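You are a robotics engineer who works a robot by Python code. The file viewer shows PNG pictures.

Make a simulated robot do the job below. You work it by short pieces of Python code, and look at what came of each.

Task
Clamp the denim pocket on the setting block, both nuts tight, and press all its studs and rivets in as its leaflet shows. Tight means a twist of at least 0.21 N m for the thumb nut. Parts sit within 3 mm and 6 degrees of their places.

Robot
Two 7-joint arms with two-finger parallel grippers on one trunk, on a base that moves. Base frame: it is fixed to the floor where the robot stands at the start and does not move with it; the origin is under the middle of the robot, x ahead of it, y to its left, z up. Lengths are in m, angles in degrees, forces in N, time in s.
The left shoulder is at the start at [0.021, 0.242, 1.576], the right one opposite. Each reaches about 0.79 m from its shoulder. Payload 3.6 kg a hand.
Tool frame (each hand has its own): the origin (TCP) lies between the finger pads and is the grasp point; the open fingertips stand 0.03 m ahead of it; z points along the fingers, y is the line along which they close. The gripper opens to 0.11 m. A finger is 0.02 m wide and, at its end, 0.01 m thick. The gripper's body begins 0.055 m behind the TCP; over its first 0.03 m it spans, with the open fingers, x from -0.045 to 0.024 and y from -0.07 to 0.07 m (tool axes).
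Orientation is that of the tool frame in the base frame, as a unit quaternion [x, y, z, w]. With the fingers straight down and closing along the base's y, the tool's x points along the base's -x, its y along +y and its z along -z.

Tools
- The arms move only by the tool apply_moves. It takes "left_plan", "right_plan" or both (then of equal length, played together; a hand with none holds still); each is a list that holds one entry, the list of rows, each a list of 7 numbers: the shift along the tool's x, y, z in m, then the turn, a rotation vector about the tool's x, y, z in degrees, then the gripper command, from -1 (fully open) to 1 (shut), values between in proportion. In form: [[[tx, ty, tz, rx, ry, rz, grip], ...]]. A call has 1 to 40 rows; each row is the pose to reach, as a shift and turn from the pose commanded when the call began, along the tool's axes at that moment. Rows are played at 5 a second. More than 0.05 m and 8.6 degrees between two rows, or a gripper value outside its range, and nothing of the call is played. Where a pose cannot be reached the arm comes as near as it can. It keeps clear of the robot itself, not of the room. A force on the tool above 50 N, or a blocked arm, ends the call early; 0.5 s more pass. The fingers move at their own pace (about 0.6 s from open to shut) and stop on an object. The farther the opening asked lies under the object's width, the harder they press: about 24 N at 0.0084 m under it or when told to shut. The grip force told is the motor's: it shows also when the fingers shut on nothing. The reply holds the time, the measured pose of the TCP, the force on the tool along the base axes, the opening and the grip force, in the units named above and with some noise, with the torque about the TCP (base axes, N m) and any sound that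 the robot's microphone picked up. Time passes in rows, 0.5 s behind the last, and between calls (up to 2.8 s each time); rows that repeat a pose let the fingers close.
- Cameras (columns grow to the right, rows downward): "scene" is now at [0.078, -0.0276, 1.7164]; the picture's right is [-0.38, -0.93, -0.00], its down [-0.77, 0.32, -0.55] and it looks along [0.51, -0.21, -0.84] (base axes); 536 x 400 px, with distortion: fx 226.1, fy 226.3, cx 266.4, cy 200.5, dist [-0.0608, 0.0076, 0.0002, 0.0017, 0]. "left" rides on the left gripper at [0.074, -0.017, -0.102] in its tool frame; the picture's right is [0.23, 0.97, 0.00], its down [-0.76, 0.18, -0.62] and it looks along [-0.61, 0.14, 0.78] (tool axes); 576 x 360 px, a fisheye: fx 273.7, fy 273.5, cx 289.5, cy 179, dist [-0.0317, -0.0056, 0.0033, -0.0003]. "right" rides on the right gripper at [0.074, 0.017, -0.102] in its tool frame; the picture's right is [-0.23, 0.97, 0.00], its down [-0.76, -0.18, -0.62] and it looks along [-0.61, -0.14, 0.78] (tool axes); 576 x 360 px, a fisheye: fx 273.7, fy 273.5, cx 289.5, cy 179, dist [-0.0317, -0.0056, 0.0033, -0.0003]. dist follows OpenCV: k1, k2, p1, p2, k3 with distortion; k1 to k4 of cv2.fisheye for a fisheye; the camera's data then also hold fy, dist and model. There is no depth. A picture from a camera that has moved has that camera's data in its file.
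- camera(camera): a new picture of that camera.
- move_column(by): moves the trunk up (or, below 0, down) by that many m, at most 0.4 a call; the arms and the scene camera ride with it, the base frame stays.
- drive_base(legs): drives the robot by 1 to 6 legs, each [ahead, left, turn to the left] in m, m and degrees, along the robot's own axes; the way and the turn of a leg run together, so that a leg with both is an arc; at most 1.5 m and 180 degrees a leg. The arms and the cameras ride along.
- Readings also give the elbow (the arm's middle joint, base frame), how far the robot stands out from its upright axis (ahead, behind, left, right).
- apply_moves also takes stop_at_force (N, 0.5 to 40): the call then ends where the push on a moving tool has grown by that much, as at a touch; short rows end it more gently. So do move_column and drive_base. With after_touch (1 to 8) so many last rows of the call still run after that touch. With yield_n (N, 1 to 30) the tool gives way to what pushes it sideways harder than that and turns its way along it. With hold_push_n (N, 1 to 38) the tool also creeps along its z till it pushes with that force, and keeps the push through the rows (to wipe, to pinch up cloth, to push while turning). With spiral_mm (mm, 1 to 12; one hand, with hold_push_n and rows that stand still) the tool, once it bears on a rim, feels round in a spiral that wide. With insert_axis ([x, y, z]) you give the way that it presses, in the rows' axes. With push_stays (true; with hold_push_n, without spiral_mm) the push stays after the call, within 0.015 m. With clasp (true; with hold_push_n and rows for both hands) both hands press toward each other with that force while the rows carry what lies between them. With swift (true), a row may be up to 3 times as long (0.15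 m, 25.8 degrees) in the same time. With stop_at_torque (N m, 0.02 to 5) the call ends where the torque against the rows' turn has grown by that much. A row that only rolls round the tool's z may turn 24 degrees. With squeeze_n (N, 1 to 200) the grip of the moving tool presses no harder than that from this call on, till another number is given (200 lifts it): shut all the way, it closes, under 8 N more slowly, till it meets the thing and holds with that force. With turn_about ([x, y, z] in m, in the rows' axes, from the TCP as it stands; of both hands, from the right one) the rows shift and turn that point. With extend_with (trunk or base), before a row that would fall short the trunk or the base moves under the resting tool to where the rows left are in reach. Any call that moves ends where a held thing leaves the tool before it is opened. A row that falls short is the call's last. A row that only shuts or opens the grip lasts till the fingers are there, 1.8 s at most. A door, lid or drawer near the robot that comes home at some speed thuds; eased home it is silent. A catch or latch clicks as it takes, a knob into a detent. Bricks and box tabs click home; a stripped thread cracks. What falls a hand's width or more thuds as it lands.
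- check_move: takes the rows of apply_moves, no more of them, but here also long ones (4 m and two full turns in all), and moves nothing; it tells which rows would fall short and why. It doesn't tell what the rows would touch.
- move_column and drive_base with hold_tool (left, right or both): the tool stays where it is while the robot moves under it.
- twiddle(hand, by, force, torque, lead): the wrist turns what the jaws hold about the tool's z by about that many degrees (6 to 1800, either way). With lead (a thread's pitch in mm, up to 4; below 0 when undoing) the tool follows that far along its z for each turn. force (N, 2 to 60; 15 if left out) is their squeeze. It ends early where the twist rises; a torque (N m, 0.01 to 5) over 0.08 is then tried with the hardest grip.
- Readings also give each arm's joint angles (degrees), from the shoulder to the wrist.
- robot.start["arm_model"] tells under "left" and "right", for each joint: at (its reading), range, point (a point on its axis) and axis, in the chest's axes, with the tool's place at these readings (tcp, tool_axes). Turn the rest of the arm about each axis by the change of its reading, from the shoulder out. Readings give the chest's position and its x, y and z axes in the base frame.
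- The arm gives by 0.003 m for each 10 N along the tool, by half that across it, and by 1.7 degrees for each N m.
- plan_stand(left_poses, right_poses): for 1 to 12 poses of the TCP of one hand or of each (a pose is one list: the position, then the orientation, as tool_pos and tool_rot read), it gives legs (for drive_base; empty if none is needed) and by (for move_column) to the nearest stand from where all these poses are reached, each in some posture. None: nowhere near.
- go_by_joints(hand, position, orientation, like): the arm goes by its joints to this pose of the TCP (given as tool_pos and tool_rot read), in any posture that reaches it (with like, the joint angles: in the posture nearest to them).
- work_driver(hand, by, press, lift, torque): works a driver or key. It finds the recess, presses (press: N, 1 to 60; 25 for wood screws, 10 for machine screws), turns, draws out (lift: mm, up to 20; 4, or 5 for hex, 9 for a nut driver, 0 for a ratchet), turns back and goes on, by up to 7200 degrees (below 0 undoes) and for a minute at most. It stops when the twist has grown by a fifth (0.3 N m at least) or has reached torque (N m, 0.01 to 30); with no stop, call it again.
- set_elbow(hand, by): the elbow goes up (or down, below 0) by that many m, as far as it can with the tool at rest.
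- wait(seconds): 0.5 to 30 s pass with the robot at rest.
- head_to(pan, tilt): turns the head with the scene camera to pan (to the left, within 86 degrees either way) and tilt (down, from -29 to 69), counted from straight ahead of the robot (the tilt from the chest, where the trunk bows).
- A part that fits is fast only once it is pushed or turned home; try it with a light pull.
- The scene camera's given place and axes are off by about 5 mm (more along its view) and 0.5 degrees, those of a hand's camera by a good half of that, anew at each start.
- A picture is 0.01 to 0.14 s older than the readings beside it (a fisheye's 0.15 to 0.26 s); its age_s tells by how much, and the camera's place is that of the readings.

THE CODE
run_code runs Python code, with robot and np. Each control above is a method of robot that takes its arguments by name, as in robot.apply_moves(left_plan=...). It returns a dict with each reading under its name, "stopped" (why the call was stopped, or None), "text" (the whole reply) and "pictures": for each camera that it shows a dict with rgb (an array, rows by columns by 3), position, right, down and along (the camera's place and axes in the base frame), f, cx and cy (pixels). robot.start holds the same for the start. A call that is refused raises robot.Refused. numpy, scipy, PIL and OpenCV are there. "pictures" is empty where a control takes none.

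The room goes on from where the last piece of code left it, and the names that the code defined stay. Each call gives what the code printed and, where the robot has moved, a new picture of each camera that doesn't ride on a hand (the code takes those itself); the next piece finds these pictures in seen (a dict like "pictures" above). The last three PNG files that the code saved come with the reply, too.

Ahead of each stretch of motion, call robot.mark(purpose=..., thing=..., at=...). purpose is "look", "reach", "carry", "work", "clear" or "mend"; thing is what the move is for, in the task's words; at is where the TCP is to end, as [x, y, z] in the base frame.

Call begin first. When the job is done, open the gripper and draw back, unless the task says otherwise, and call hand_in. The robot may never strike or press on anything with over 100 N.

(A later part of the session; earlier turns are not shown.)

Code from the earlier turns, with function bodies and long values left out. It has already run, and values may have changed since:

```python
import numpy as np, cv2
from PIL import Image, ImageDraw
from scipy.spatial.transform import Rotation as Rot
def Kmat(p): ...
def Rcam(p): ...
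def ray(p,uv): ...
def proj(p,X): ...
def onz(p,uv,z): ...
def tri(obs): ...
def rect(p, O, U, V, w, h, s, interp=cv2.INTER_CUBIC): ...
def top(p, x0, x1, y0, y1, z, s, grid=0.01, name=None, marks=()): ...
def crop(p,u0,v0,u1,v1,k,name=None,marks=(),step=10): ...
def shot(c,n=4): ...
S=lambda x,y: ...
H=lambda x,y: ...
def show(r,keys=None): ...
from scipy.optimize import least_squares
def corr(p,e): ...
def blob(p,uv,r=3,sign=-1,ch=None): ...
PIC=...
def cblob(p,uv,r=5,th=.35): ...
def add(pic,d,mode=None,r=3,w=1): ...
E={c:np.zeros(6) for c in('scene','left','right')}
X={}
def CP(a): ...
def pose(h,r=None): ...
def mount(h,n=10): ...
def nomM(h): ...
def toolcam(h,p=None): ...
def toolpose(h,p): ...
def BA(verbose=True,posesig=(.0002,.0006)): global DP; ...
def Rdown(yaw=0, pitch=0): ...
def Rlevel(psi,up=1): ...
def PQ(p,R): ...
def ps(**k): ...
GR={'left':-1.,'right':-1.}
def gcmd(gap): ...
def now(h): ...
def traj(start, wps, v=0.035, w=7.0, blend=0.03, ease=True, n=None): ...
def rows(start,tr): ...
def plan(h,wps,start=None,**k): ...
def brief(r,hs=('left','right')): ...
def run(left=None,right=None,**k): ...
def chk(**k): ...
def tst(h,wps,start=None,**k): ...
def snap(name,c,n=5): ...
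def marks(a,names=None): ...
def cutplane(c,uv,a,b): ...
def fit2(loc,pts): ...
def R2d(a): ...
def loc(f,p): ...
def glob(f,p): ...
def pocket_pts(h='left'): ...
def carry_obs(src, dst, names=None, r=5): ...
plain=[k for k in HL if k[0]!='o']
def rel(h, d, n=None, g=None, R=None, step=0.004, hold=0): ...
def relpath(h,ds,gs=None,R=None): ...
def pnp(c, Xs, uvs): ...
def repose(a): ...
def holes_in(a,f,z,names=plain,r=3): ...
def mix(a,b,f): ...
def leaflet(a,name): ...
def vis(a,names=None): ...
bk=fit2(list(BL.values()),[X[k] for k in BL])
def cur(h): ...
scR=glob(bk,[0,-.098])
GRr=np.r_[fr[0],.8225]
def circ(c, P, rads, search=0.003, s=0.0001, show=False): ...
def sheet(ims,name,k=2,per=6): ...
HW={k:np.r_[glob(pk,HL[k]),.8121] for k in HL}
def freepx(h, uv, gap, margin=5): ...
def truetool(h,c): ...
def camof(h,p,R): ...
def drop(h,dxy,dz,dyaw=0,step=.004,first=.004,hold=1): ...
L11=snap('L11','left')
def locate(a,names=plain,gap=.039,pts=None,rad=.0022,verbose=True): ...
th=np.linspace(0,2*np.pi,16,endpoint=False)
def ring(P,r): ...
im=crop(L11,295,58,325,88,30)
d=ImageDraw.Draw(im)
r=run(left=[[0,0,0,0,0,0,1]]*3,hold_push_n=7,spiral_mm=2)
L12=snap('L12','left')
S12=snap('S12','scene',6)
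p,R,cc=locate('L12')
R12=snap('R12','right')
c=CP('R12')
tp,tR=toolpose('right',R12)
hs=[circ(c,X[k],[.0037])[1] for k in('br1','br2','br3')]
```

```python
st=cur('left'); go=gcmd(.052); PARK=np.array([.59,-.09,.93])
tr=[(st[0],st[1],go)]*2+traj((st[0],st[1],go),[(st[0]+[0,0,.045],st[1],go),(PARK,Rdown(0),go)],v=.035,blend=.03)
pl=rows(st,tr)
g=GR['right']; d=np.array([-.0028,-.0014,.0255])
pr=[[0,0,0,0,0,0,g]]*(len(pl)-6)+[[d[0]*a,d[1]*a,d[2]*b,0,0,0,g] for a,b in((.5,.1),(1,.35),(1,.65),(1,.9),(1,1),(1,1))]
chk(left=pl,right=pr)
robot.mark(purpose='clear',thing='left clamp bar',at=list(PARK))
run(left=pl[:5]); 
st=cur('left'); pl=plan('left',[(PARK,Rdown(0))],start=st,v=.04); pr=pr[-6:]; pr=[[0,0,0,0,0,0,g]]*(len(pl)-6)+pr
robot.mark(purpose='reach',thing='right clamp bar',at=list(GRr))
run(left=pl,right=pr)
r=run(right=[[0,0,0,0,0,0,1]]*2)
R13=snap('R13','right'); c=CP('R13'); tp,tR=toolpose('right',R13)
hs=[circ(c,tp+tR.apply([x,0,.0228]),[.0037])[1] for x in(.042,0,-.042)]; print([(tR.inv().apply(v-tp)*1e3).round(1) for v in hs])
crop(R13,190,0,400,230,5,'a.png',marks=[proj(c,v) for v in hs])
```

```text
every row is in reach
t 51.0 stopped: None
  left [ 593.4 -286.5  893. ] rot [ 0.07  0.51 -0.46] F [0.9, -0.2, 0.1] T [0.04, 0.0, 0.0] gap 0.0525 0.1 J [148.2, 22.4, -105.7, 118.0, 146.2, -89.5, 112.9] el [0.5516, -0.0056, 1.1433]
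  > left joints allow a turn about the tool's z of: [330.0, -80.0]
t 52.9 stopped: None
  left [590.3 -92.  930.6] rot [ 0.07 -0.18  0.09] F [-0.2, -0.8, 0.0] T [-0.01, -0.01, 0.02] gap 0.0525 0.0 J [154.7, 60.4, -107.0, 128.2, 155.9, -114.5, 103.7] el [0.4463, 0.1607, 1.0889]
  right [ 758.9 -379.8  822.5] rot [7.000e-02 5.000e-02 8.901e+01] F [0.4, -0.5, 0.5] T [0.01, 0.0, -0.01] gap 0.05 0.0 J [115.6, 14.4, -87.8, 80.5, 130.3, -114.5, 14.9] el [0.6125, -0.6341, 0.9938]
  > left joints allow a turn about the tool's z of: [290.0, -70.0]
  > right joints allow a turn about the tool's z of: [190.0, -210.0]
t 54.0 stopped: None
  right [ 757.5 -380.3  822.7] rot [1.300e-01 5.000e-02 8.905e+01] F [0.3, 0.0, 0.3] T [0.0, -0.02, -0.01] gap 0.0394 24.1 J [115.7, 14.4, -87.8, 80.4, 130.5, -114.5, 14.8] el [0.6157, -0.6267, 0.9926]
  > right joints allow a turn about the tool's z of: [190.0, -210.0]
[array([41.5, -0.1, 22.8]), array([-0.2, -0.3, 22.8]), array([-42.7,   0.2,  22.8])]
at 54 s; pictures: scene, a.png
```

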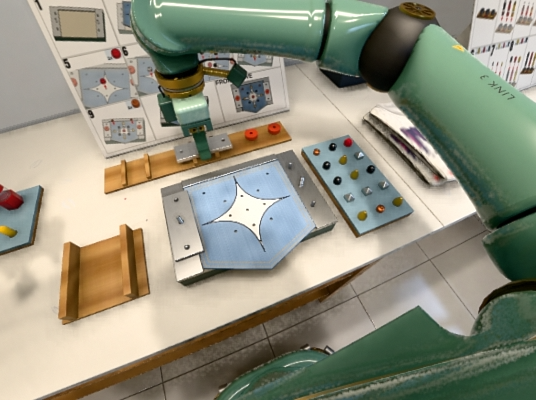

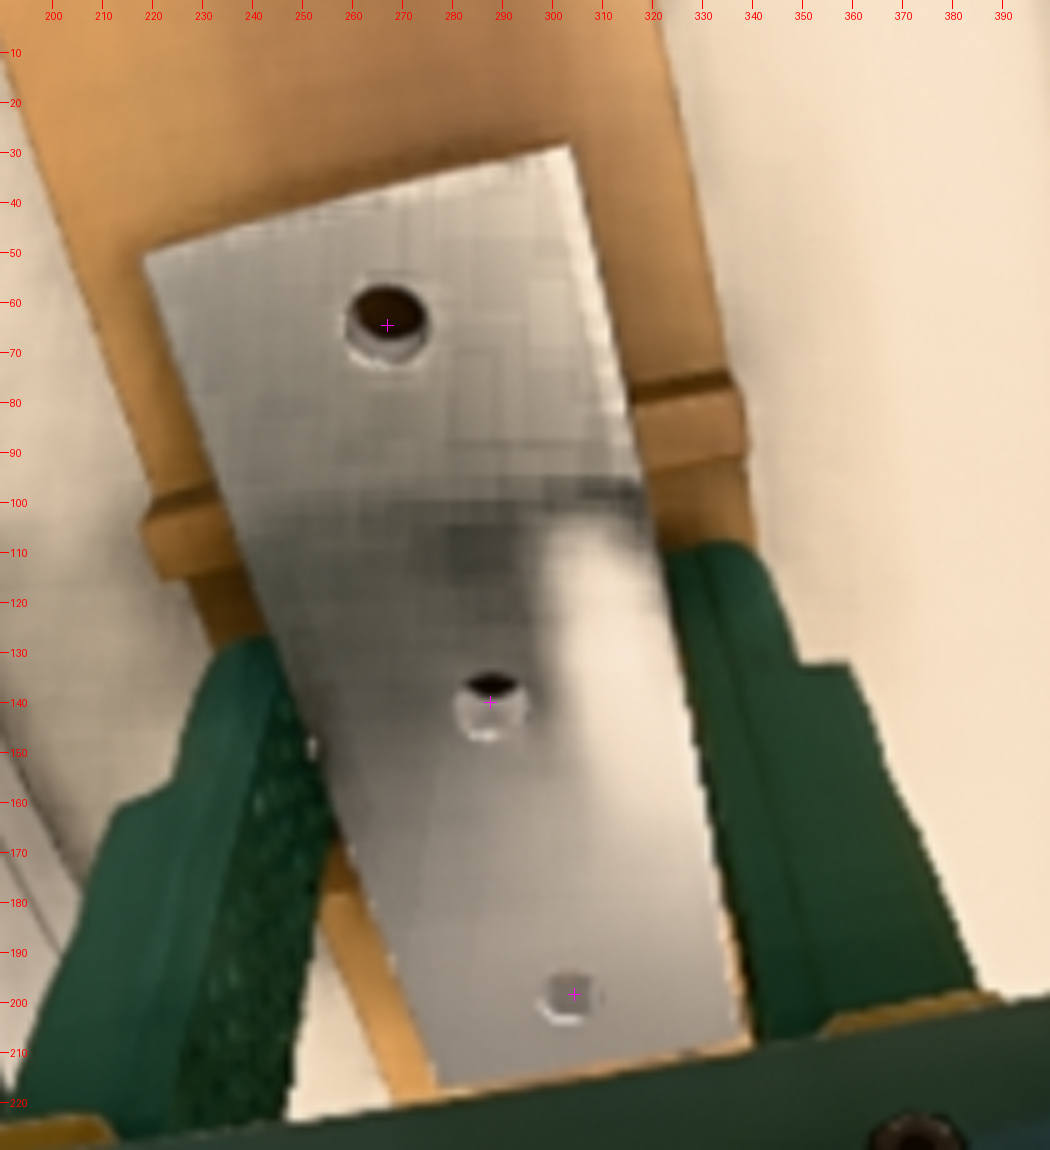

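```python
robot.mark(purpose='carry',thing='right clamp bar',at=list(np.r_[scR,.8435]))
pr=plan('right',[(GRr+[0,0,.06],),(np.r_[scR,.885]+[.012,.008,0],Rdown(2)),(np.r_[scR,.882],Rdown(-1)),(np.r_[scR,.8705],Rdown(-1))],start=cur('right'),v=.03,w=7.5,blend=.02)
chk(right=pr); r=run(right=pr)
R14=snap('R14','right'); p,R,cc=locate('R14')
hs=[circ(cc,p+R.apply([x,0,.0228]),[.0037])[1] for x in(.042,0,-.042)]; print([(R.inv().apply(v-p)*1e3).round(1) for v in hs])
print([(loc(bk,v)*1e3).round(1) for v in p+R.apply([[.0415,-.0001,.031],[-.0005,-.0001,.031],[-.0425,-.0001,.031]])],p)
for k in('pinNRt','scRt','pinFRt','pinNRb','scRb','pinFRb'): print(k,(loc(bk,X[k])*1e3).round(1))
crop(R14,190,0,520,230,4,'a.png',marks=[proj(cc,v) for v in list(HW.values())+hs])
```

```text
every row is in reach
t 57.5 stopped: None
  right [ 587.3 -509.   871.1] rot [ 0.02 -0.13 -1.29] F [0.1, -0.2, -0.4] T [0.0, 0.02, 0.01] gap 0.0394 24.4 J [148.3, 45.1, -111.1, 131.2, 140.3, -93.6, 108.3] el [0.5067, -0.7841, 1.1067]
  > right joints allow a turn about the tool's z of: [80.0, -320.0]
locate 10 [-2.1  0.4  2.1] [ 0.05 -0.    0.22] res 0.6
[array([41.7, -0.3, 22.8]), array([-0.4, -0.1, 22.8]), array([-42.6,  -0.3,  22.8])]
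[array([-43.1, -97.5]), array([ -1.1, -97.6]), array([ 40.9, -97.6])] [ 0.58555917 -0.50926113  0.87208587]
pinNRt [-41.9 -97.9]
scRt [ -0.9 -97.9]
pinFRt [ 42.  -97.7]
pinNRb [-41.5 -98. ]
scRb [  0.1 -98.3]
pinFRb [ 42.1 -98. ]
at 57 s; pictures: scene, a.png
```

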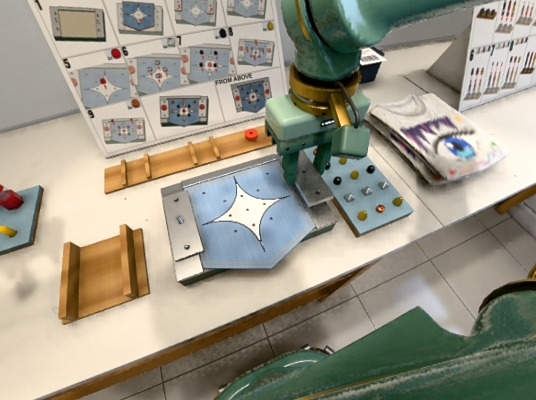

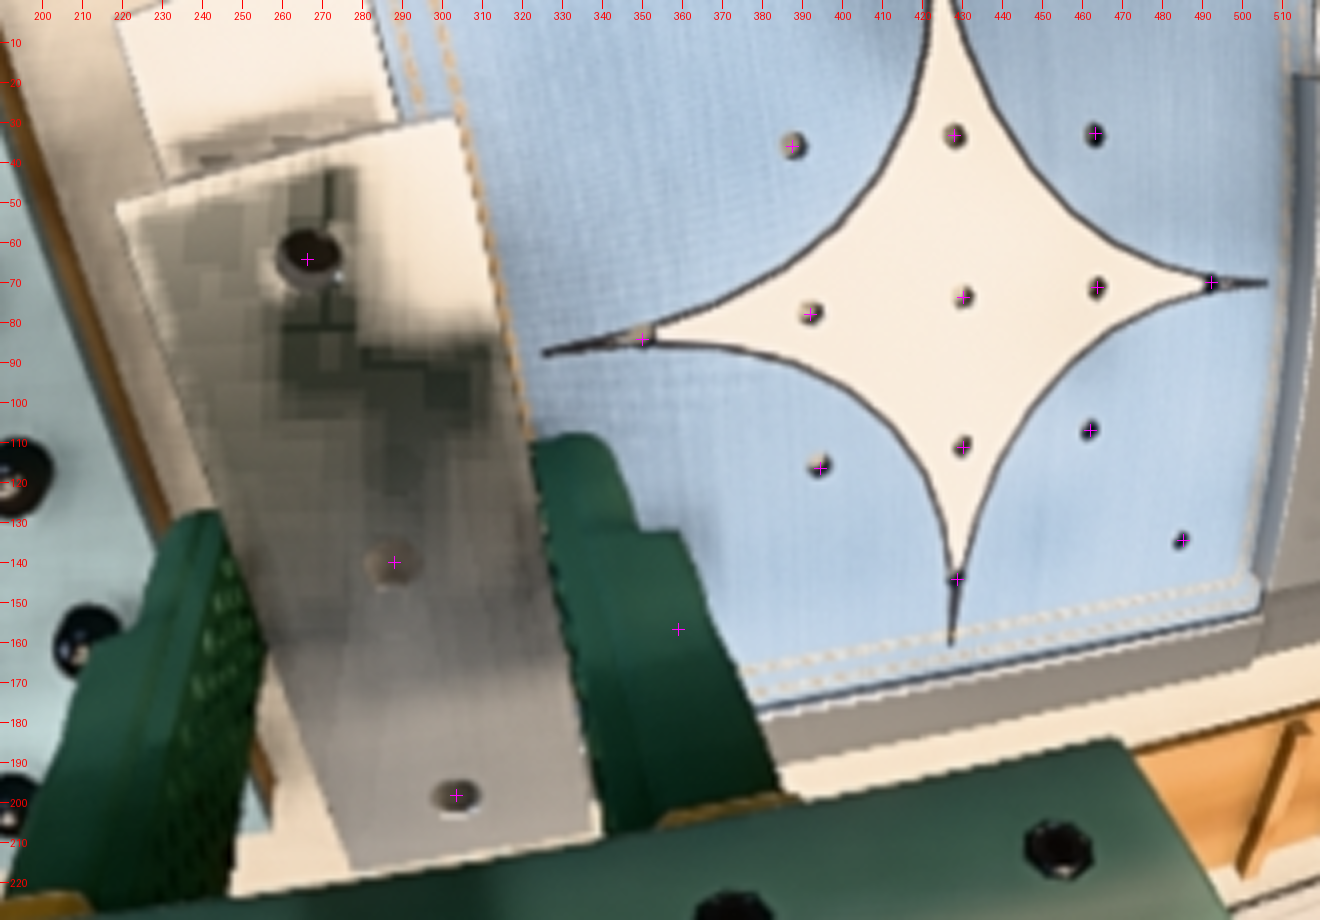

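```python
r=run(right=drop('right',(.0017,-.0004),.0295,0,first=.001,step=.003),stop_at_force=6); print(r['right_tool_pos'])
R15=snap('R15','right'); p,R,cc=locate('R15')
print([(loc(bk,v)*1e3).round(1) for v in p+R.apply([[.0415,-.0001,.031],[-.0005,-.0001,.031],[-.0425,-.0001,.031]])],p)
crop(R15,190,0,520,230,4,'a.png',marks=[proj(cc,v) for v in list(HW.values())])
```

```text
t 60.3 stopped: stopped in row 12 (right hand): the force on the tool changed by as much as was asked; the commanded pose now lies on the row's line, as far along as the tool got
  right [ 590.  -511.4  844.3] rot [ 0.08 -0.16 -1.19] F [-1.1, 0.8, -0.4] T [0.0, 0.02, 0.02] gap 0.0394 23.8 J [144.5, 45.1, -112.3, 132.2, 134.5, -91.1, 108.7] el [0.5138, -0.7826, 1.092]
  > right joints allow a turn about the tool's z of: [80.0, -330.0]
  > stopped in row 12 (right hand): the force on the tool changed by as much as was asked; the commanded pose now lies on the row's line, as far along as the tool got
[0.5885, -0.5103, 0.8432]
locate 10 [-1.4  1.1  0.9] [ 0.03 -0.01  0.2 ] res 0.3
[array([-40.8, -98. ]), array([  1.2, -98. ]), array([ 43.2, -97.9])] [ 0.58783301 -0.50973352  0.84459838]
at 60 s; pictures: scene, a.png
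```

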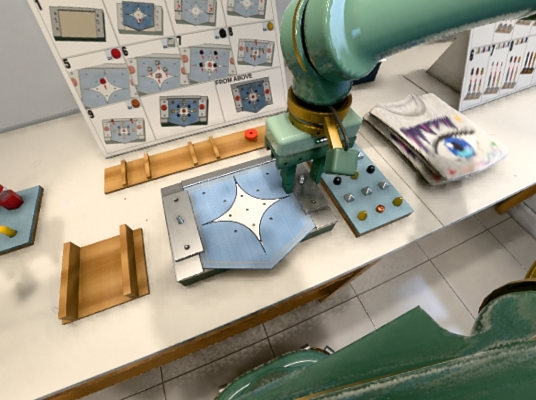

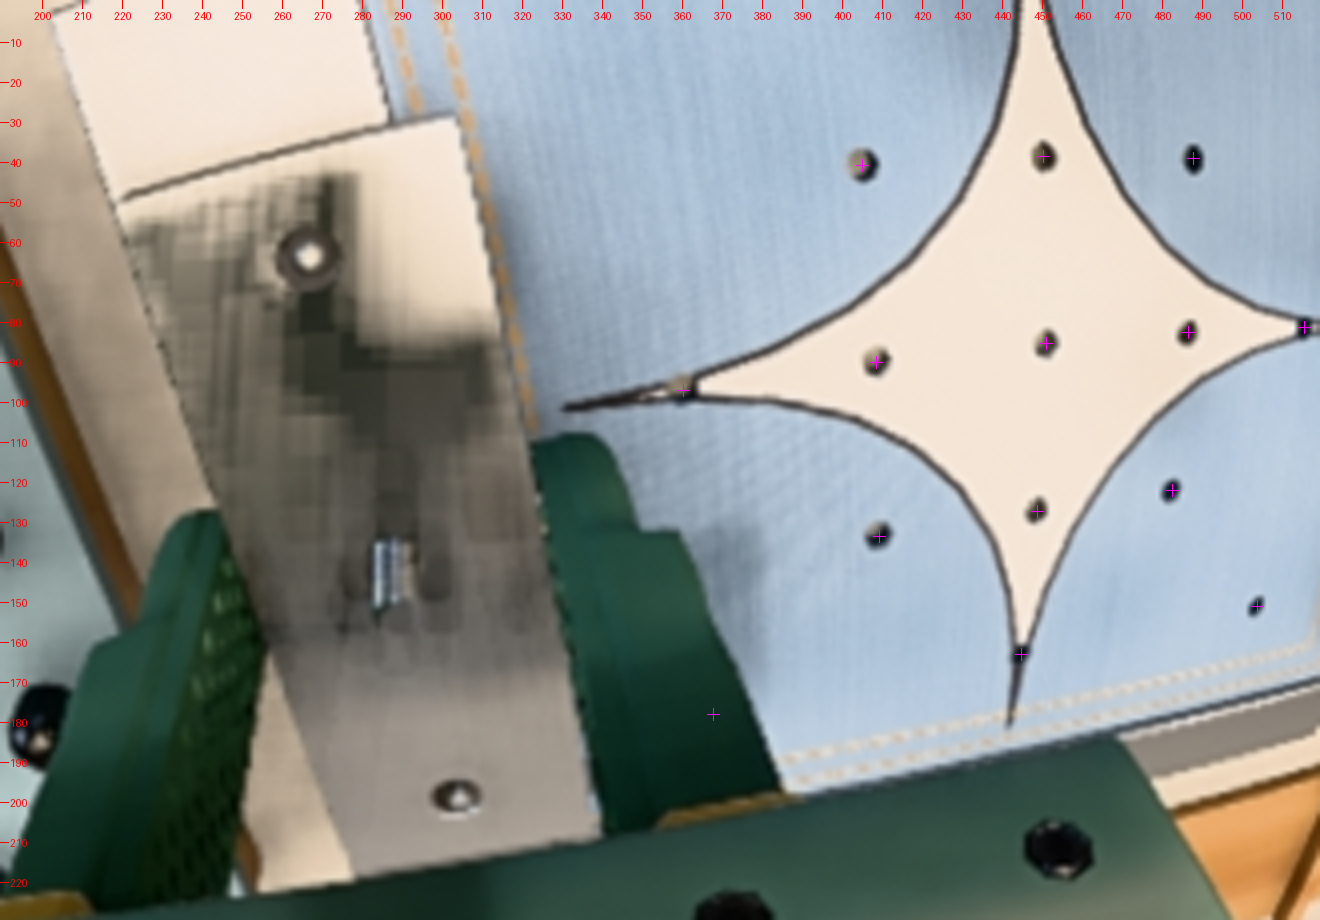

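```python
NR=X['nRh'].copy(); NL=X['nLh'].copy(); print(NR,NL)
st=cur('right'); go=gcmd(.05)
robot.mark(purpose='clear',thing='right clamp bar',at=list(st[0]+[0,0,.04]))
tr=[(st[0],st[1],go)]*2+traj((st[0],st[1],go),[(st[0]+[0,0,.04],st[1],go),(np.r_[NR[:2],.875]+[-.015,0,0],Rdown(98),gcmd(.04)),(np.r_[NR[:2],.842],Rdown(104),gcmd(.04))],v=.03,w=7.8,blend=.025)
pr=rows(st,tr); chk(right=pr); print(len(pr))
robot.mark(purpose='reach',thing='right thumb nut',at=list(np.r_[NR[:2],.82]))
r=run(right=pr)
R16=snap('R16','right'); c=CP('R16'); tp,tR=toolpose('right',R16)
b=circ(c,NR,[.003,.0033,.0036]); print(b,(tR.inv().apply(b[1]-tp)*1e3).round(1))
crop(R16,200,50,380,220,7,'a.png',marks=[proj(c,b[1])]); S16=snap('S16','scene',6); crop(S16,140,90,400,290,6,'b.png')
```

```text
[ 0.75473996 -0.53606248  0.79819469] [ 0.75556903 -0.48422805  0.79836981]
every row is in reach
19
t 64.6 stopped: None
  right [ 754.  -534.9  841.8] rot [  0.12   0.23 104.16] F [0.5, 0.3, -1.0] T [0.02, 0.0, 0.0] gap 0.0398 0.1 J [117.2, 38.3, -86.3, 93.5, 134.3, -119.0, -8.5] el [0.5651, -0.7524, 0.9982]
  > right joints allow a turn about the tool's z of: [220.0, -190.0]
(np.float32(2.9364247), array([ 0.75493996, -0.53616248,  0.79819469]), 0.0033) [ 1.3 -0.7 43.6]
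at 65 s; pictures: scene, a.png, b.png
```

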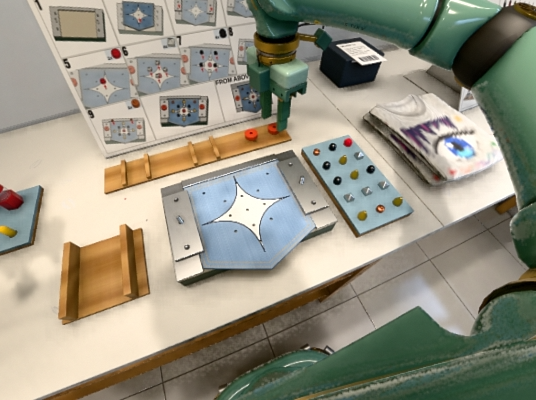

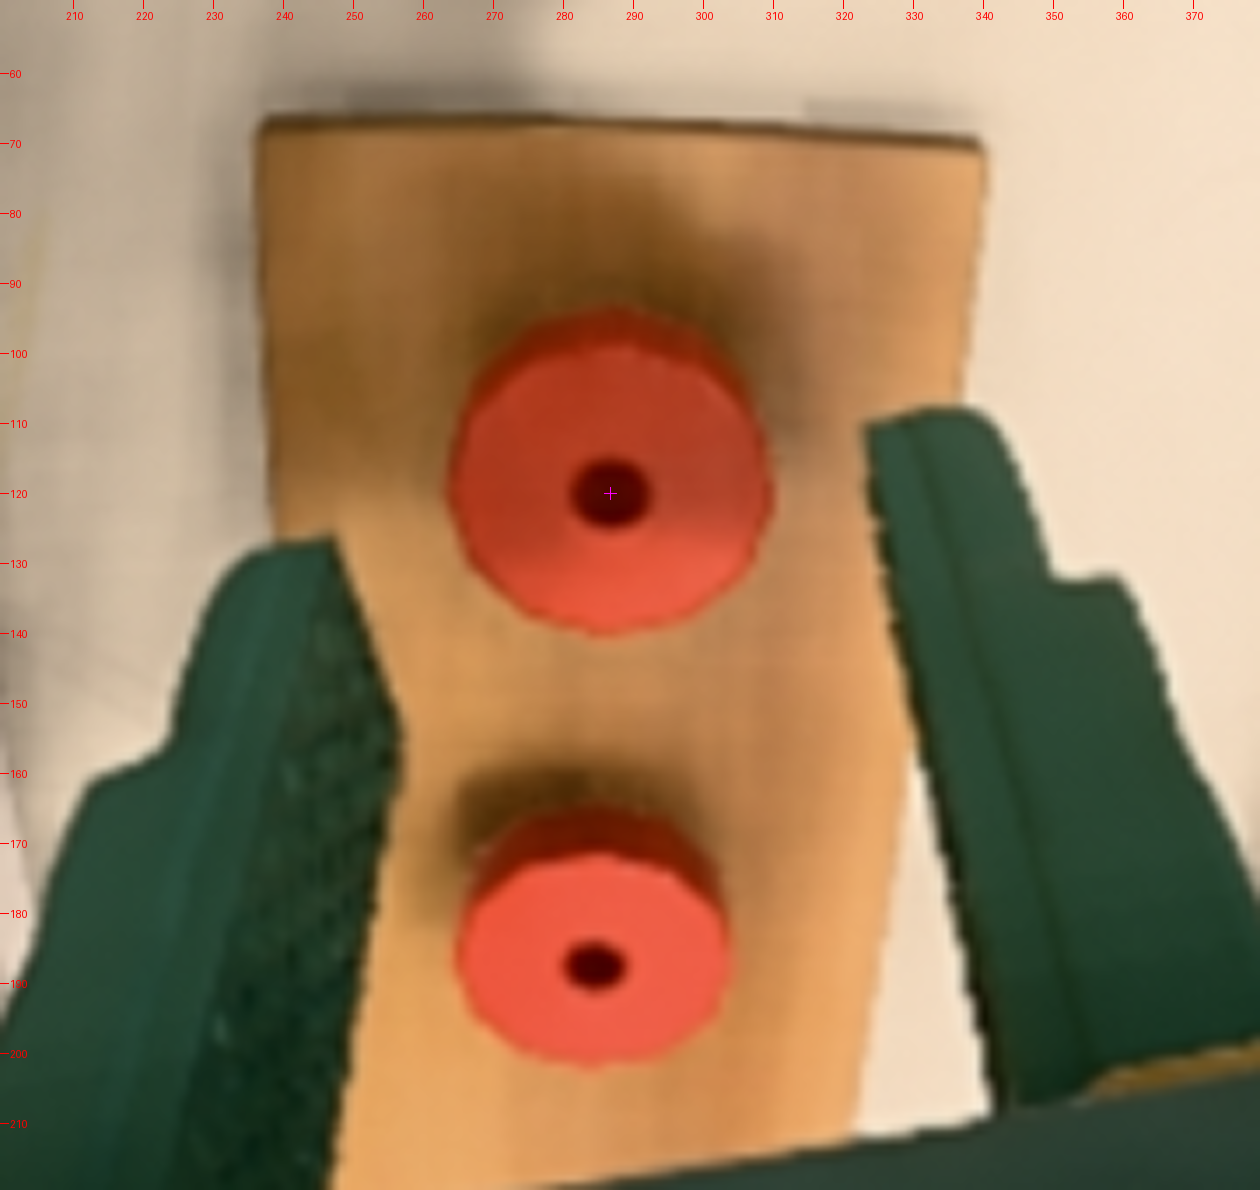

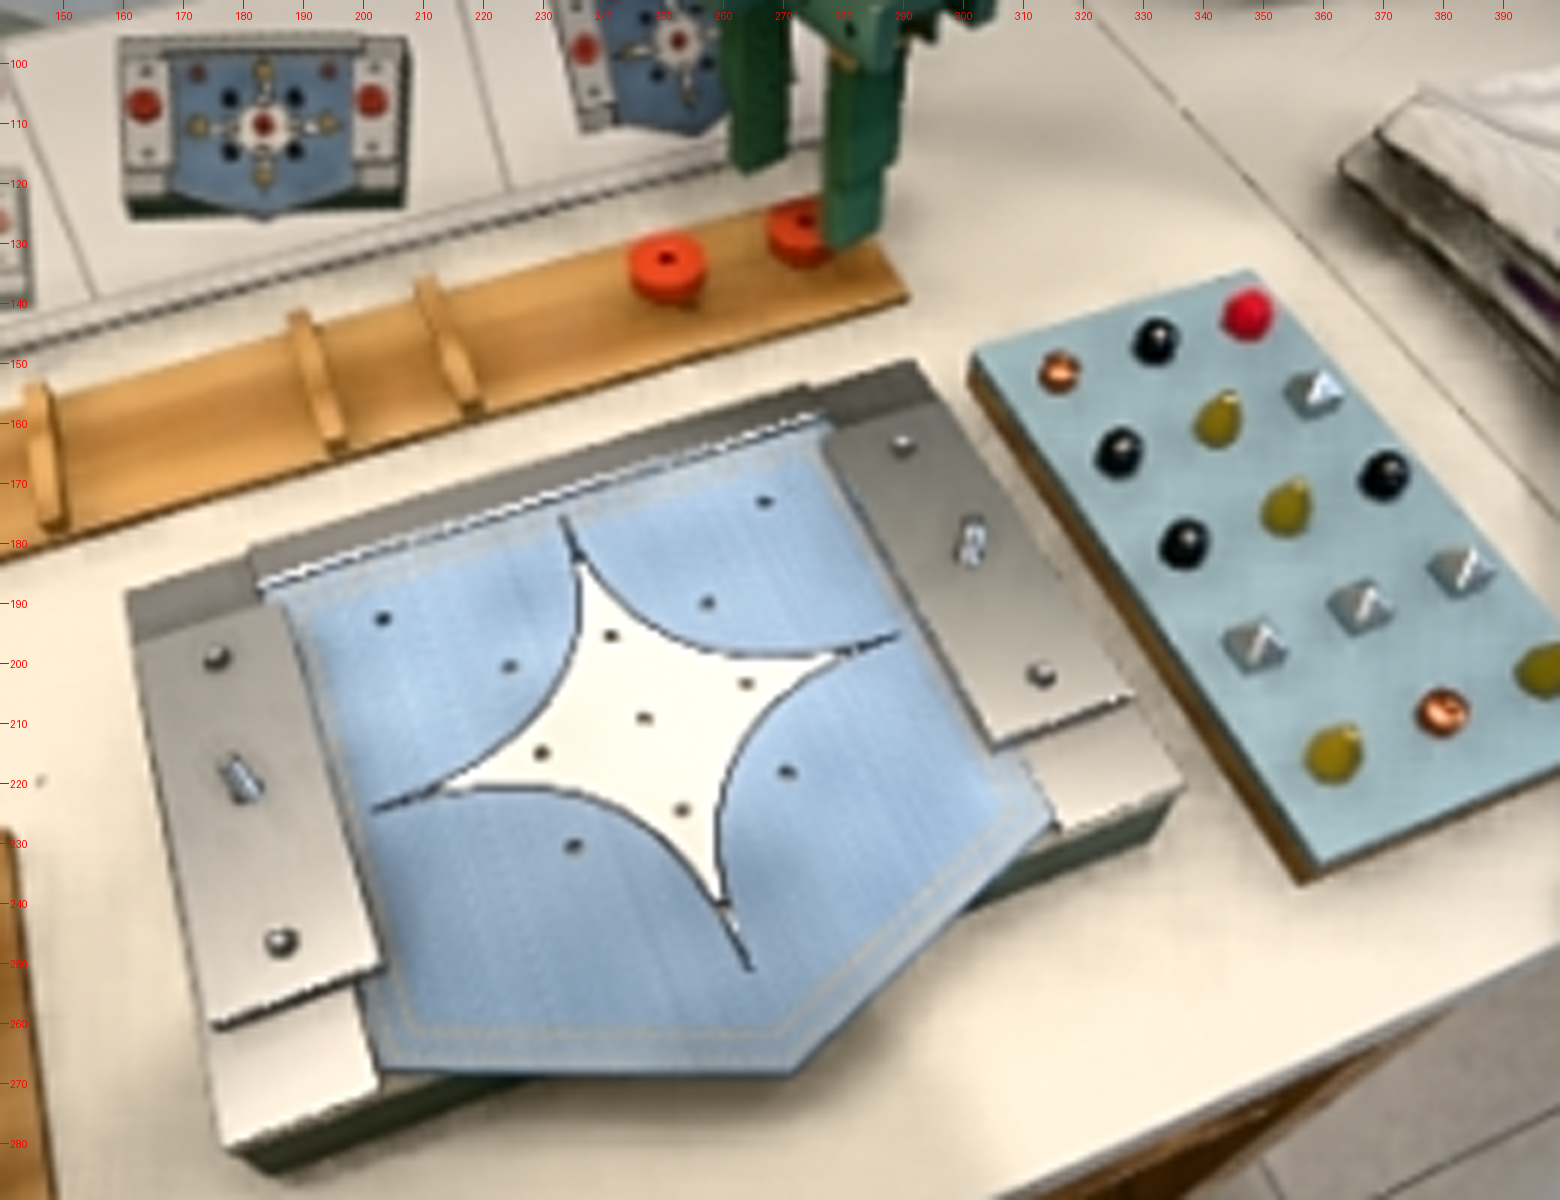

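```python
def trows(d,g,prof=((.5,.12),(1,.4),(1,.72),(1,.93),(1,1))): return [[float(d[0]*a),float(d[1]*a),float(d[2]*b),0,0,0,g] for a,b in prof]
r=run(right=trows([.0013,-.0007,.0214],gcmd(.036)))
def intool(a,P,rads,search=.003):
    h=PIC[a][0]; tc=corr(toolcam(h,PIC[a][1]),E[h]); b=circ(tc,P,rads,search); return b[1],b[0],tc
R17=snap('R17','right'); q_,sc_,tc=intool('R17',[0,0,.022],[.0033]); print(q_*1e3,sc_,circ(tc,[0,0,.022],[.0135,.0138,.014]))
crop(R17,220,80,360,200,7,'a.png',marks=[proj(tc,q_),proj(tc,[0,0,.022])])
```

```text
t 66.0 stopped: None
  right [ 755.5 -535.8  821.1] rot [  0.14   0.13 104.09] F [0.8, 0.3, -0.5] T [-0.04, 0.01, 0.03] gap 0.0358 0.1 J [114.3, 38.6, -86.0, 93.8, 130.8, -117.0, -9.8] el [0.5662, -0.7523, 0.9871]
  > right joints allow a turn about the tool's z of: [210.0, -190.0]
[-0.9  0.  22. ] 2.555681 (np.float32(2.1557944), array([-0.0009, -0.0001,  0.022 ]), 0.0135)
at 66 s; pictures: scene, a.png
```

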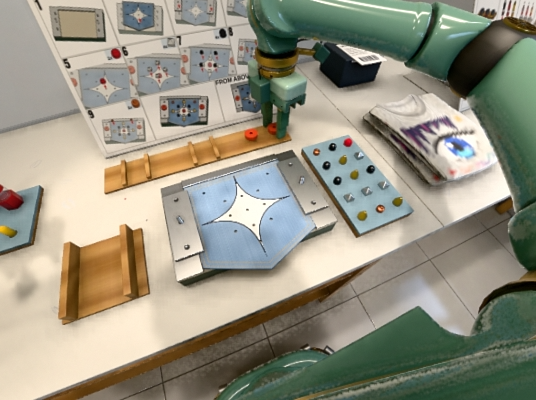

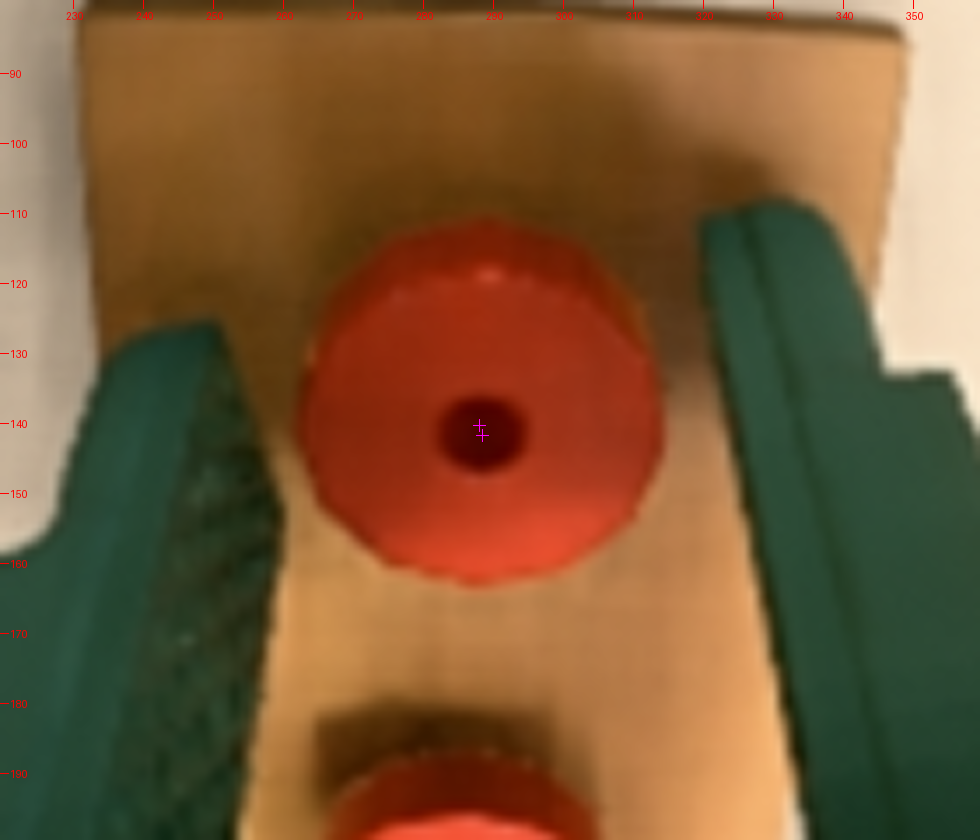

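```python
r=run(right=[[-.001,0,0,0,0,0,GR['right']],[-.001,0,0,0,0,0,1],[-.001,0,0,0,0,0,1]])
st=cur('right')
robot.mark(purpose='carry',thing='right thumb nut',at=list(np.r_[scR,.874]))
pr=plan('right',[(st[0]+[0,0,.045],),(np.r_[scR,.895]+[.03,-.004,0],),(np.r_[scR,.893],),(np.r_[scR,.881],Rdown(104))],start=st,v=.03,blend=.02)
chk(right=pr); r=run(right=pr)
R18=snap('R18','right'); p,R,cc=locate('R18',gap=.027)
q_,sc_,tc=intool('R18',[0,0,.0225],[.0033]); print(q_*1e3,sc_)
print((loc(bk,p+R.apply(q_+[0,0,.017]))*1e3).round(1),p)
crop(R18,150,20,430,230,5,'a.png',marks=[proj(cc,v) for v in list(HW.values())+[X['pinNRt'],X['pinFRt'],X['scRt']]]+[proj(tc,q_)])
L18=snap('L18','left'); S18=snap('S18','scene',6); crop(L18,0,0,250,230,6,'b.png'); crop(S18,260,120,350,220,12,'c.png',marks=[proj(CP('S18'),p+R.apply(q_+[0,0,z])) for z in(0,.008,.017)])
```

```text
t 66.9 stopped: None
  right [ 755.  -533.   821.5] rot [ 1.2000e-01 -1.0000e-02  1.0412e+02] F [-0.2, -0.5, 1.2] T [0.0, 0.02, 0.02] gap 0.0264 24.1 J [114.2, 38.4, -85.9, 93.7, 130.8, -116.8, -9.8] el [0.5675, -0.7539, 0.9823]
  > right joints allow a turn about the tool's z of: [210.0, -190.0]
every row is in reach
t 69.4 stopped: None
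  right [ 585.4 -510.3  881.3] rot [1.0000e-02 7.0000e-02 1.0407e+02] F [-0.7, 0.3, -0.4] T [-0.03, 0.0, 0.03] gap 0.0264 23.8 J [130.6, 47.5, -89.2, 130.5, 145.9, -113.4, 16.5] el [0.5253, -0.7899, 1.0475]
  > right joints allow a turn about the tool's z of: [180.0, -220.0]
locate 1 [ 0.1 -0.8 -0.6] [-0.04 -0.01 -0.  ] res 0.5
[ 0.4 -0.2 22.5] 2.363189
[ -0.9 -99.3] [ 0.58606254 -0.51067811  0.88044245]
at 69 s; pictures: scene, a.png, b.png, c.png
```

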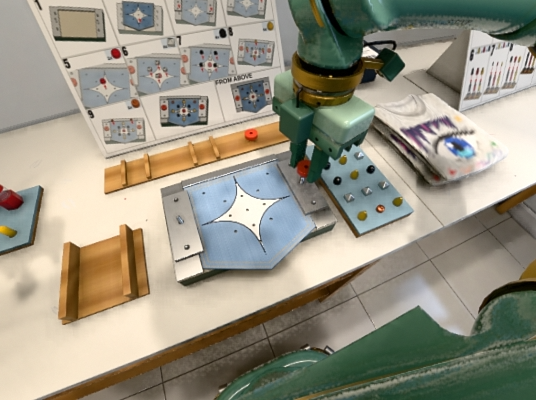

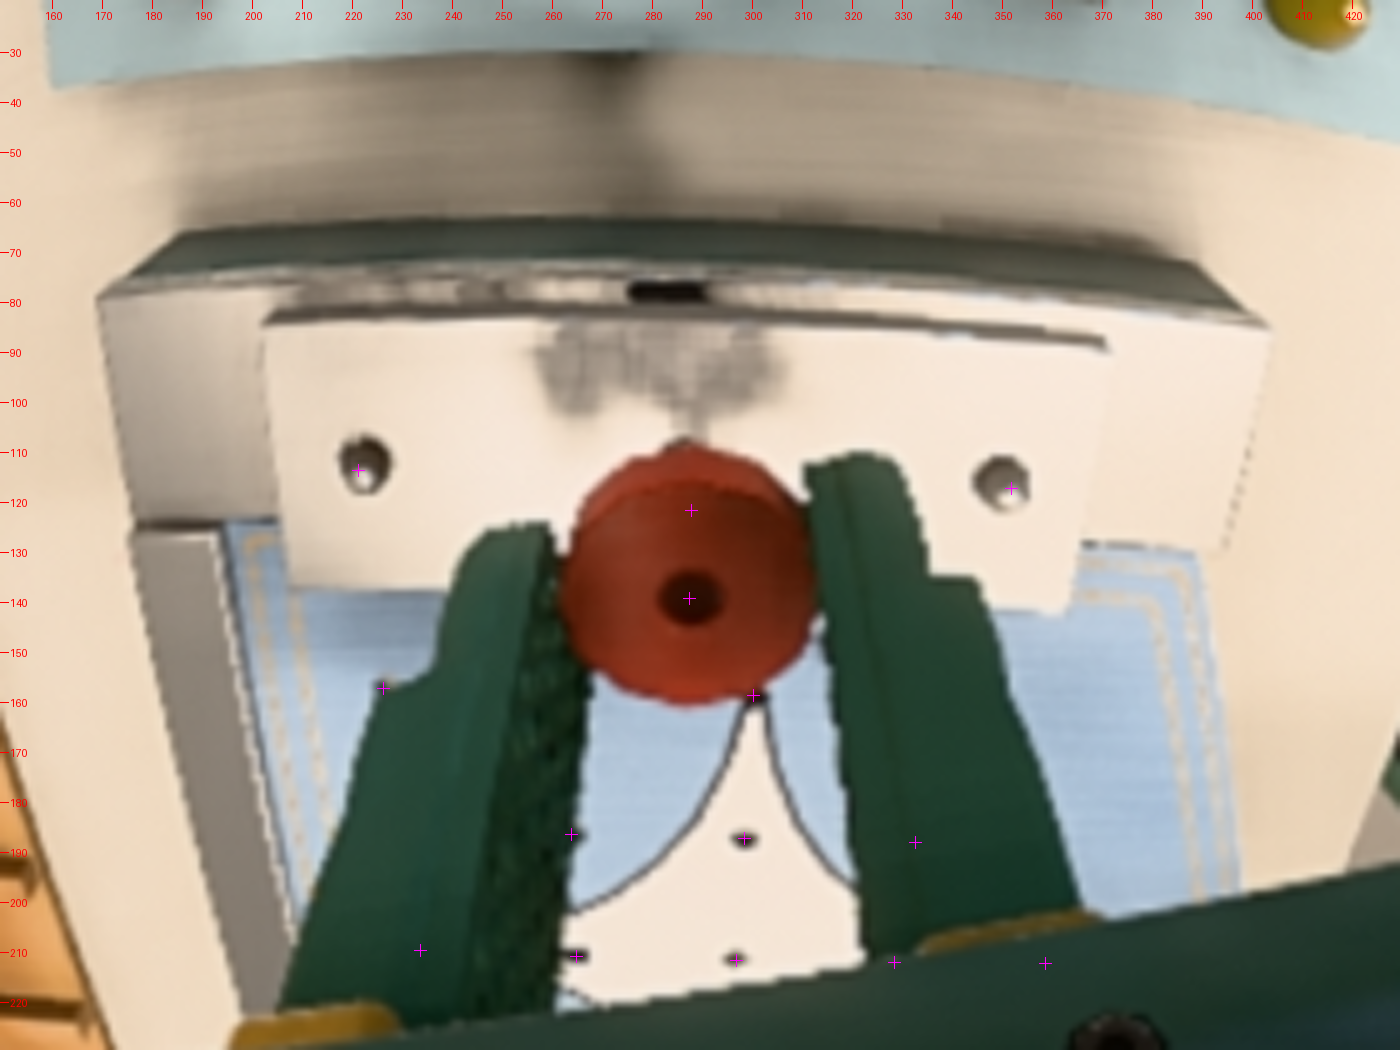

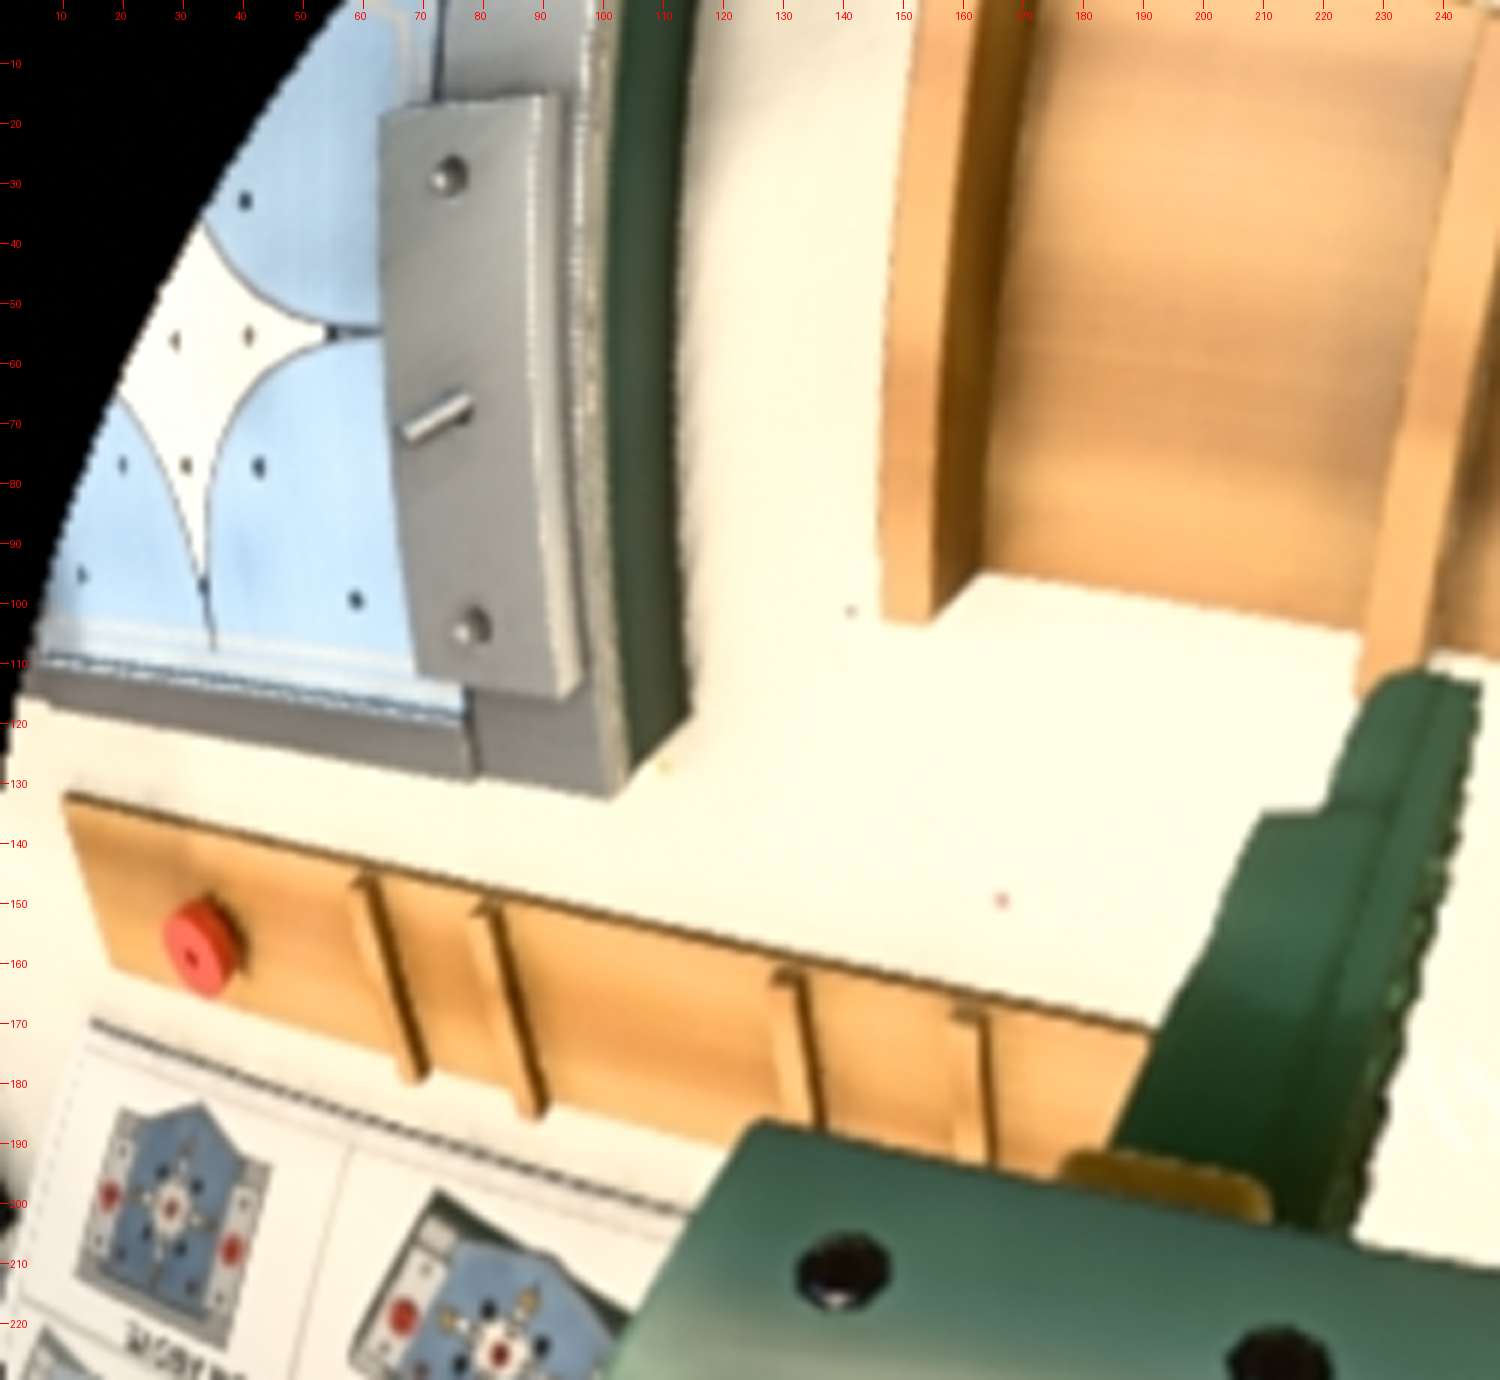

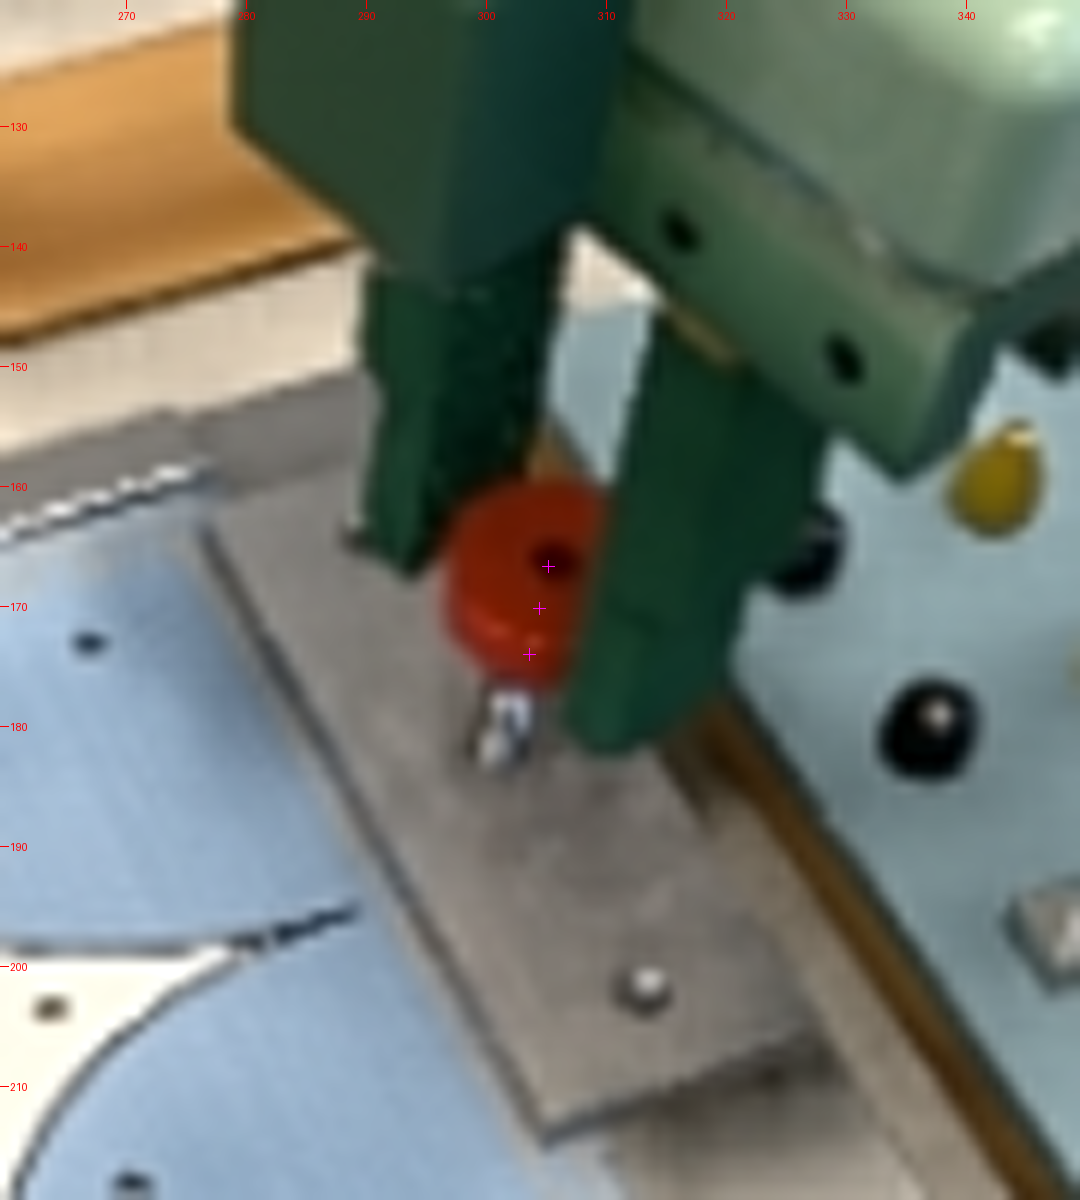

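```python
def locate2(a,o,sp=.0008,sr=.0015,px=.3):
    h=PIC[a][0]; p0,R0=cur(h); Xs=np.array([x[0] for x in o]); U_=np.array([x[1] for x in o])
    s=least_squares(lambda x:np.r_[x[:3]/sp,x[3:]/sr,((proj(camof(h,p0+x[:3],Rot.from_rotvec(x[3:])*R0),Xs)-U_)/px).ravel()],np.zeros(6),x_scale=.001,loss='soft_l1',f_scale=1.5)
    p=p0+s.x[:3]; R=Rot.from_rotvec(s.x[3:])*R0
    print('locate',len(o),(s.x[:3]*1e3).round(1),np.degrees(s.x[3:]).round(2),'res',(s.fun[6:]*px).round(1))
    cc=camof(h,p,R); cc['rgb']=PIC[a][1]['rgb']; return p,R,cc
PIN={k:np.r_[glob(bk,v),.8233] for k,v in dict(NR=(-.042,-.098),FR=(.042,-.098),NL=(-.042,.098),FL=(.042,.098)).items()}
o=[(PIN['FR'],blob(R18,(222.3,115.2),2,+1)),(PIN['NR'],blob(R18,(351.2,118.6),2,+1))]; print(o)
o=[(PIN['FR'],(222.3,115.0)),(PIN['NR'],(351.3,118.6))]+[(HW[k],proj(cc,circ(cc,HW[k],[.0022])[1])) for k in('iR','hc')]
p,R,cc=locate2('R18',o); print((loc(bk,p+R.apply(q_+[0,0,.017]))*1e3).round(1),p)
print('scene',(loc(bk,onz(CP('S18'),(305.6,166.2),p[2]-.0225))*1e3).round(1),(loc(bk,onz(CP('S18'),(302,177.8),.8352))*1e3).round(1))
```

```text
[(array([ 0.62923545, -0.51052443,  0.8233    ]), array([222.24600639, 115.30702875])), (array([ 0.5452479, -0.5090783,  0.8233   ]), array([351.71431619, 119.50032003]))]
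locate 4 [ 0.3 -2.8  0.8] [0.04 0.01 0.01] res [-0.1 -0.3 -0.1 -0.1 -0.   0.1  0.3  0.4]
[  -0.7 -101.3] [ 0.58625147 -0.51269668  0.88190249]
scene [ -1.3 -99.5] [ -2.8 -96.4]
at 69 s; pictures: none, as the robot has not moved
```

```python
r=run(right=drop('right',(.0005,.0027),.005,0,first=.001,step=.002),stop_at_force=4)
def lookR(name,o_names=('FR','NR'),holes=('iR','hc')):
    P_=snap(name,'right'); p,R=cur('right'); cc=camof('right',p,R); cc['rgb']=P_['rgb']
    o=[]
    for k in o_names:
        b=circ(cc,PIN[k]-[0,0,.0025],[.0036],.004); o.append((PIN[k]-[0,0,.0025],proj(cc,b[1])))
    return P_,cc,o
R19=snap('R19','right'); S19=snap('S19','scene',6)
crop(R19,190,80,390,230,7,'a.png'); crop(S19,280,150,330,210,18,'c.png')
```

```text
t 70.6 stopped: None
  right [ 586.9 -506.8  875.3] rot [ 2.0000e-02 -1.1000e-01  1.0414e+02] F [0.1, -0.1, 0.1] T [0.02, 0.02, -0.02] gap 0.0264 23.6 J [129.8, 47.2, -89.3, 130.6, 144.7, -112.9, 16.6] el [0.5291, -0.7934, 1.0451]
  > right joints allow a turn about the tool's z of: [180.0, -220.0]
at 71 s; pictures: scene, a.png, c.png
```

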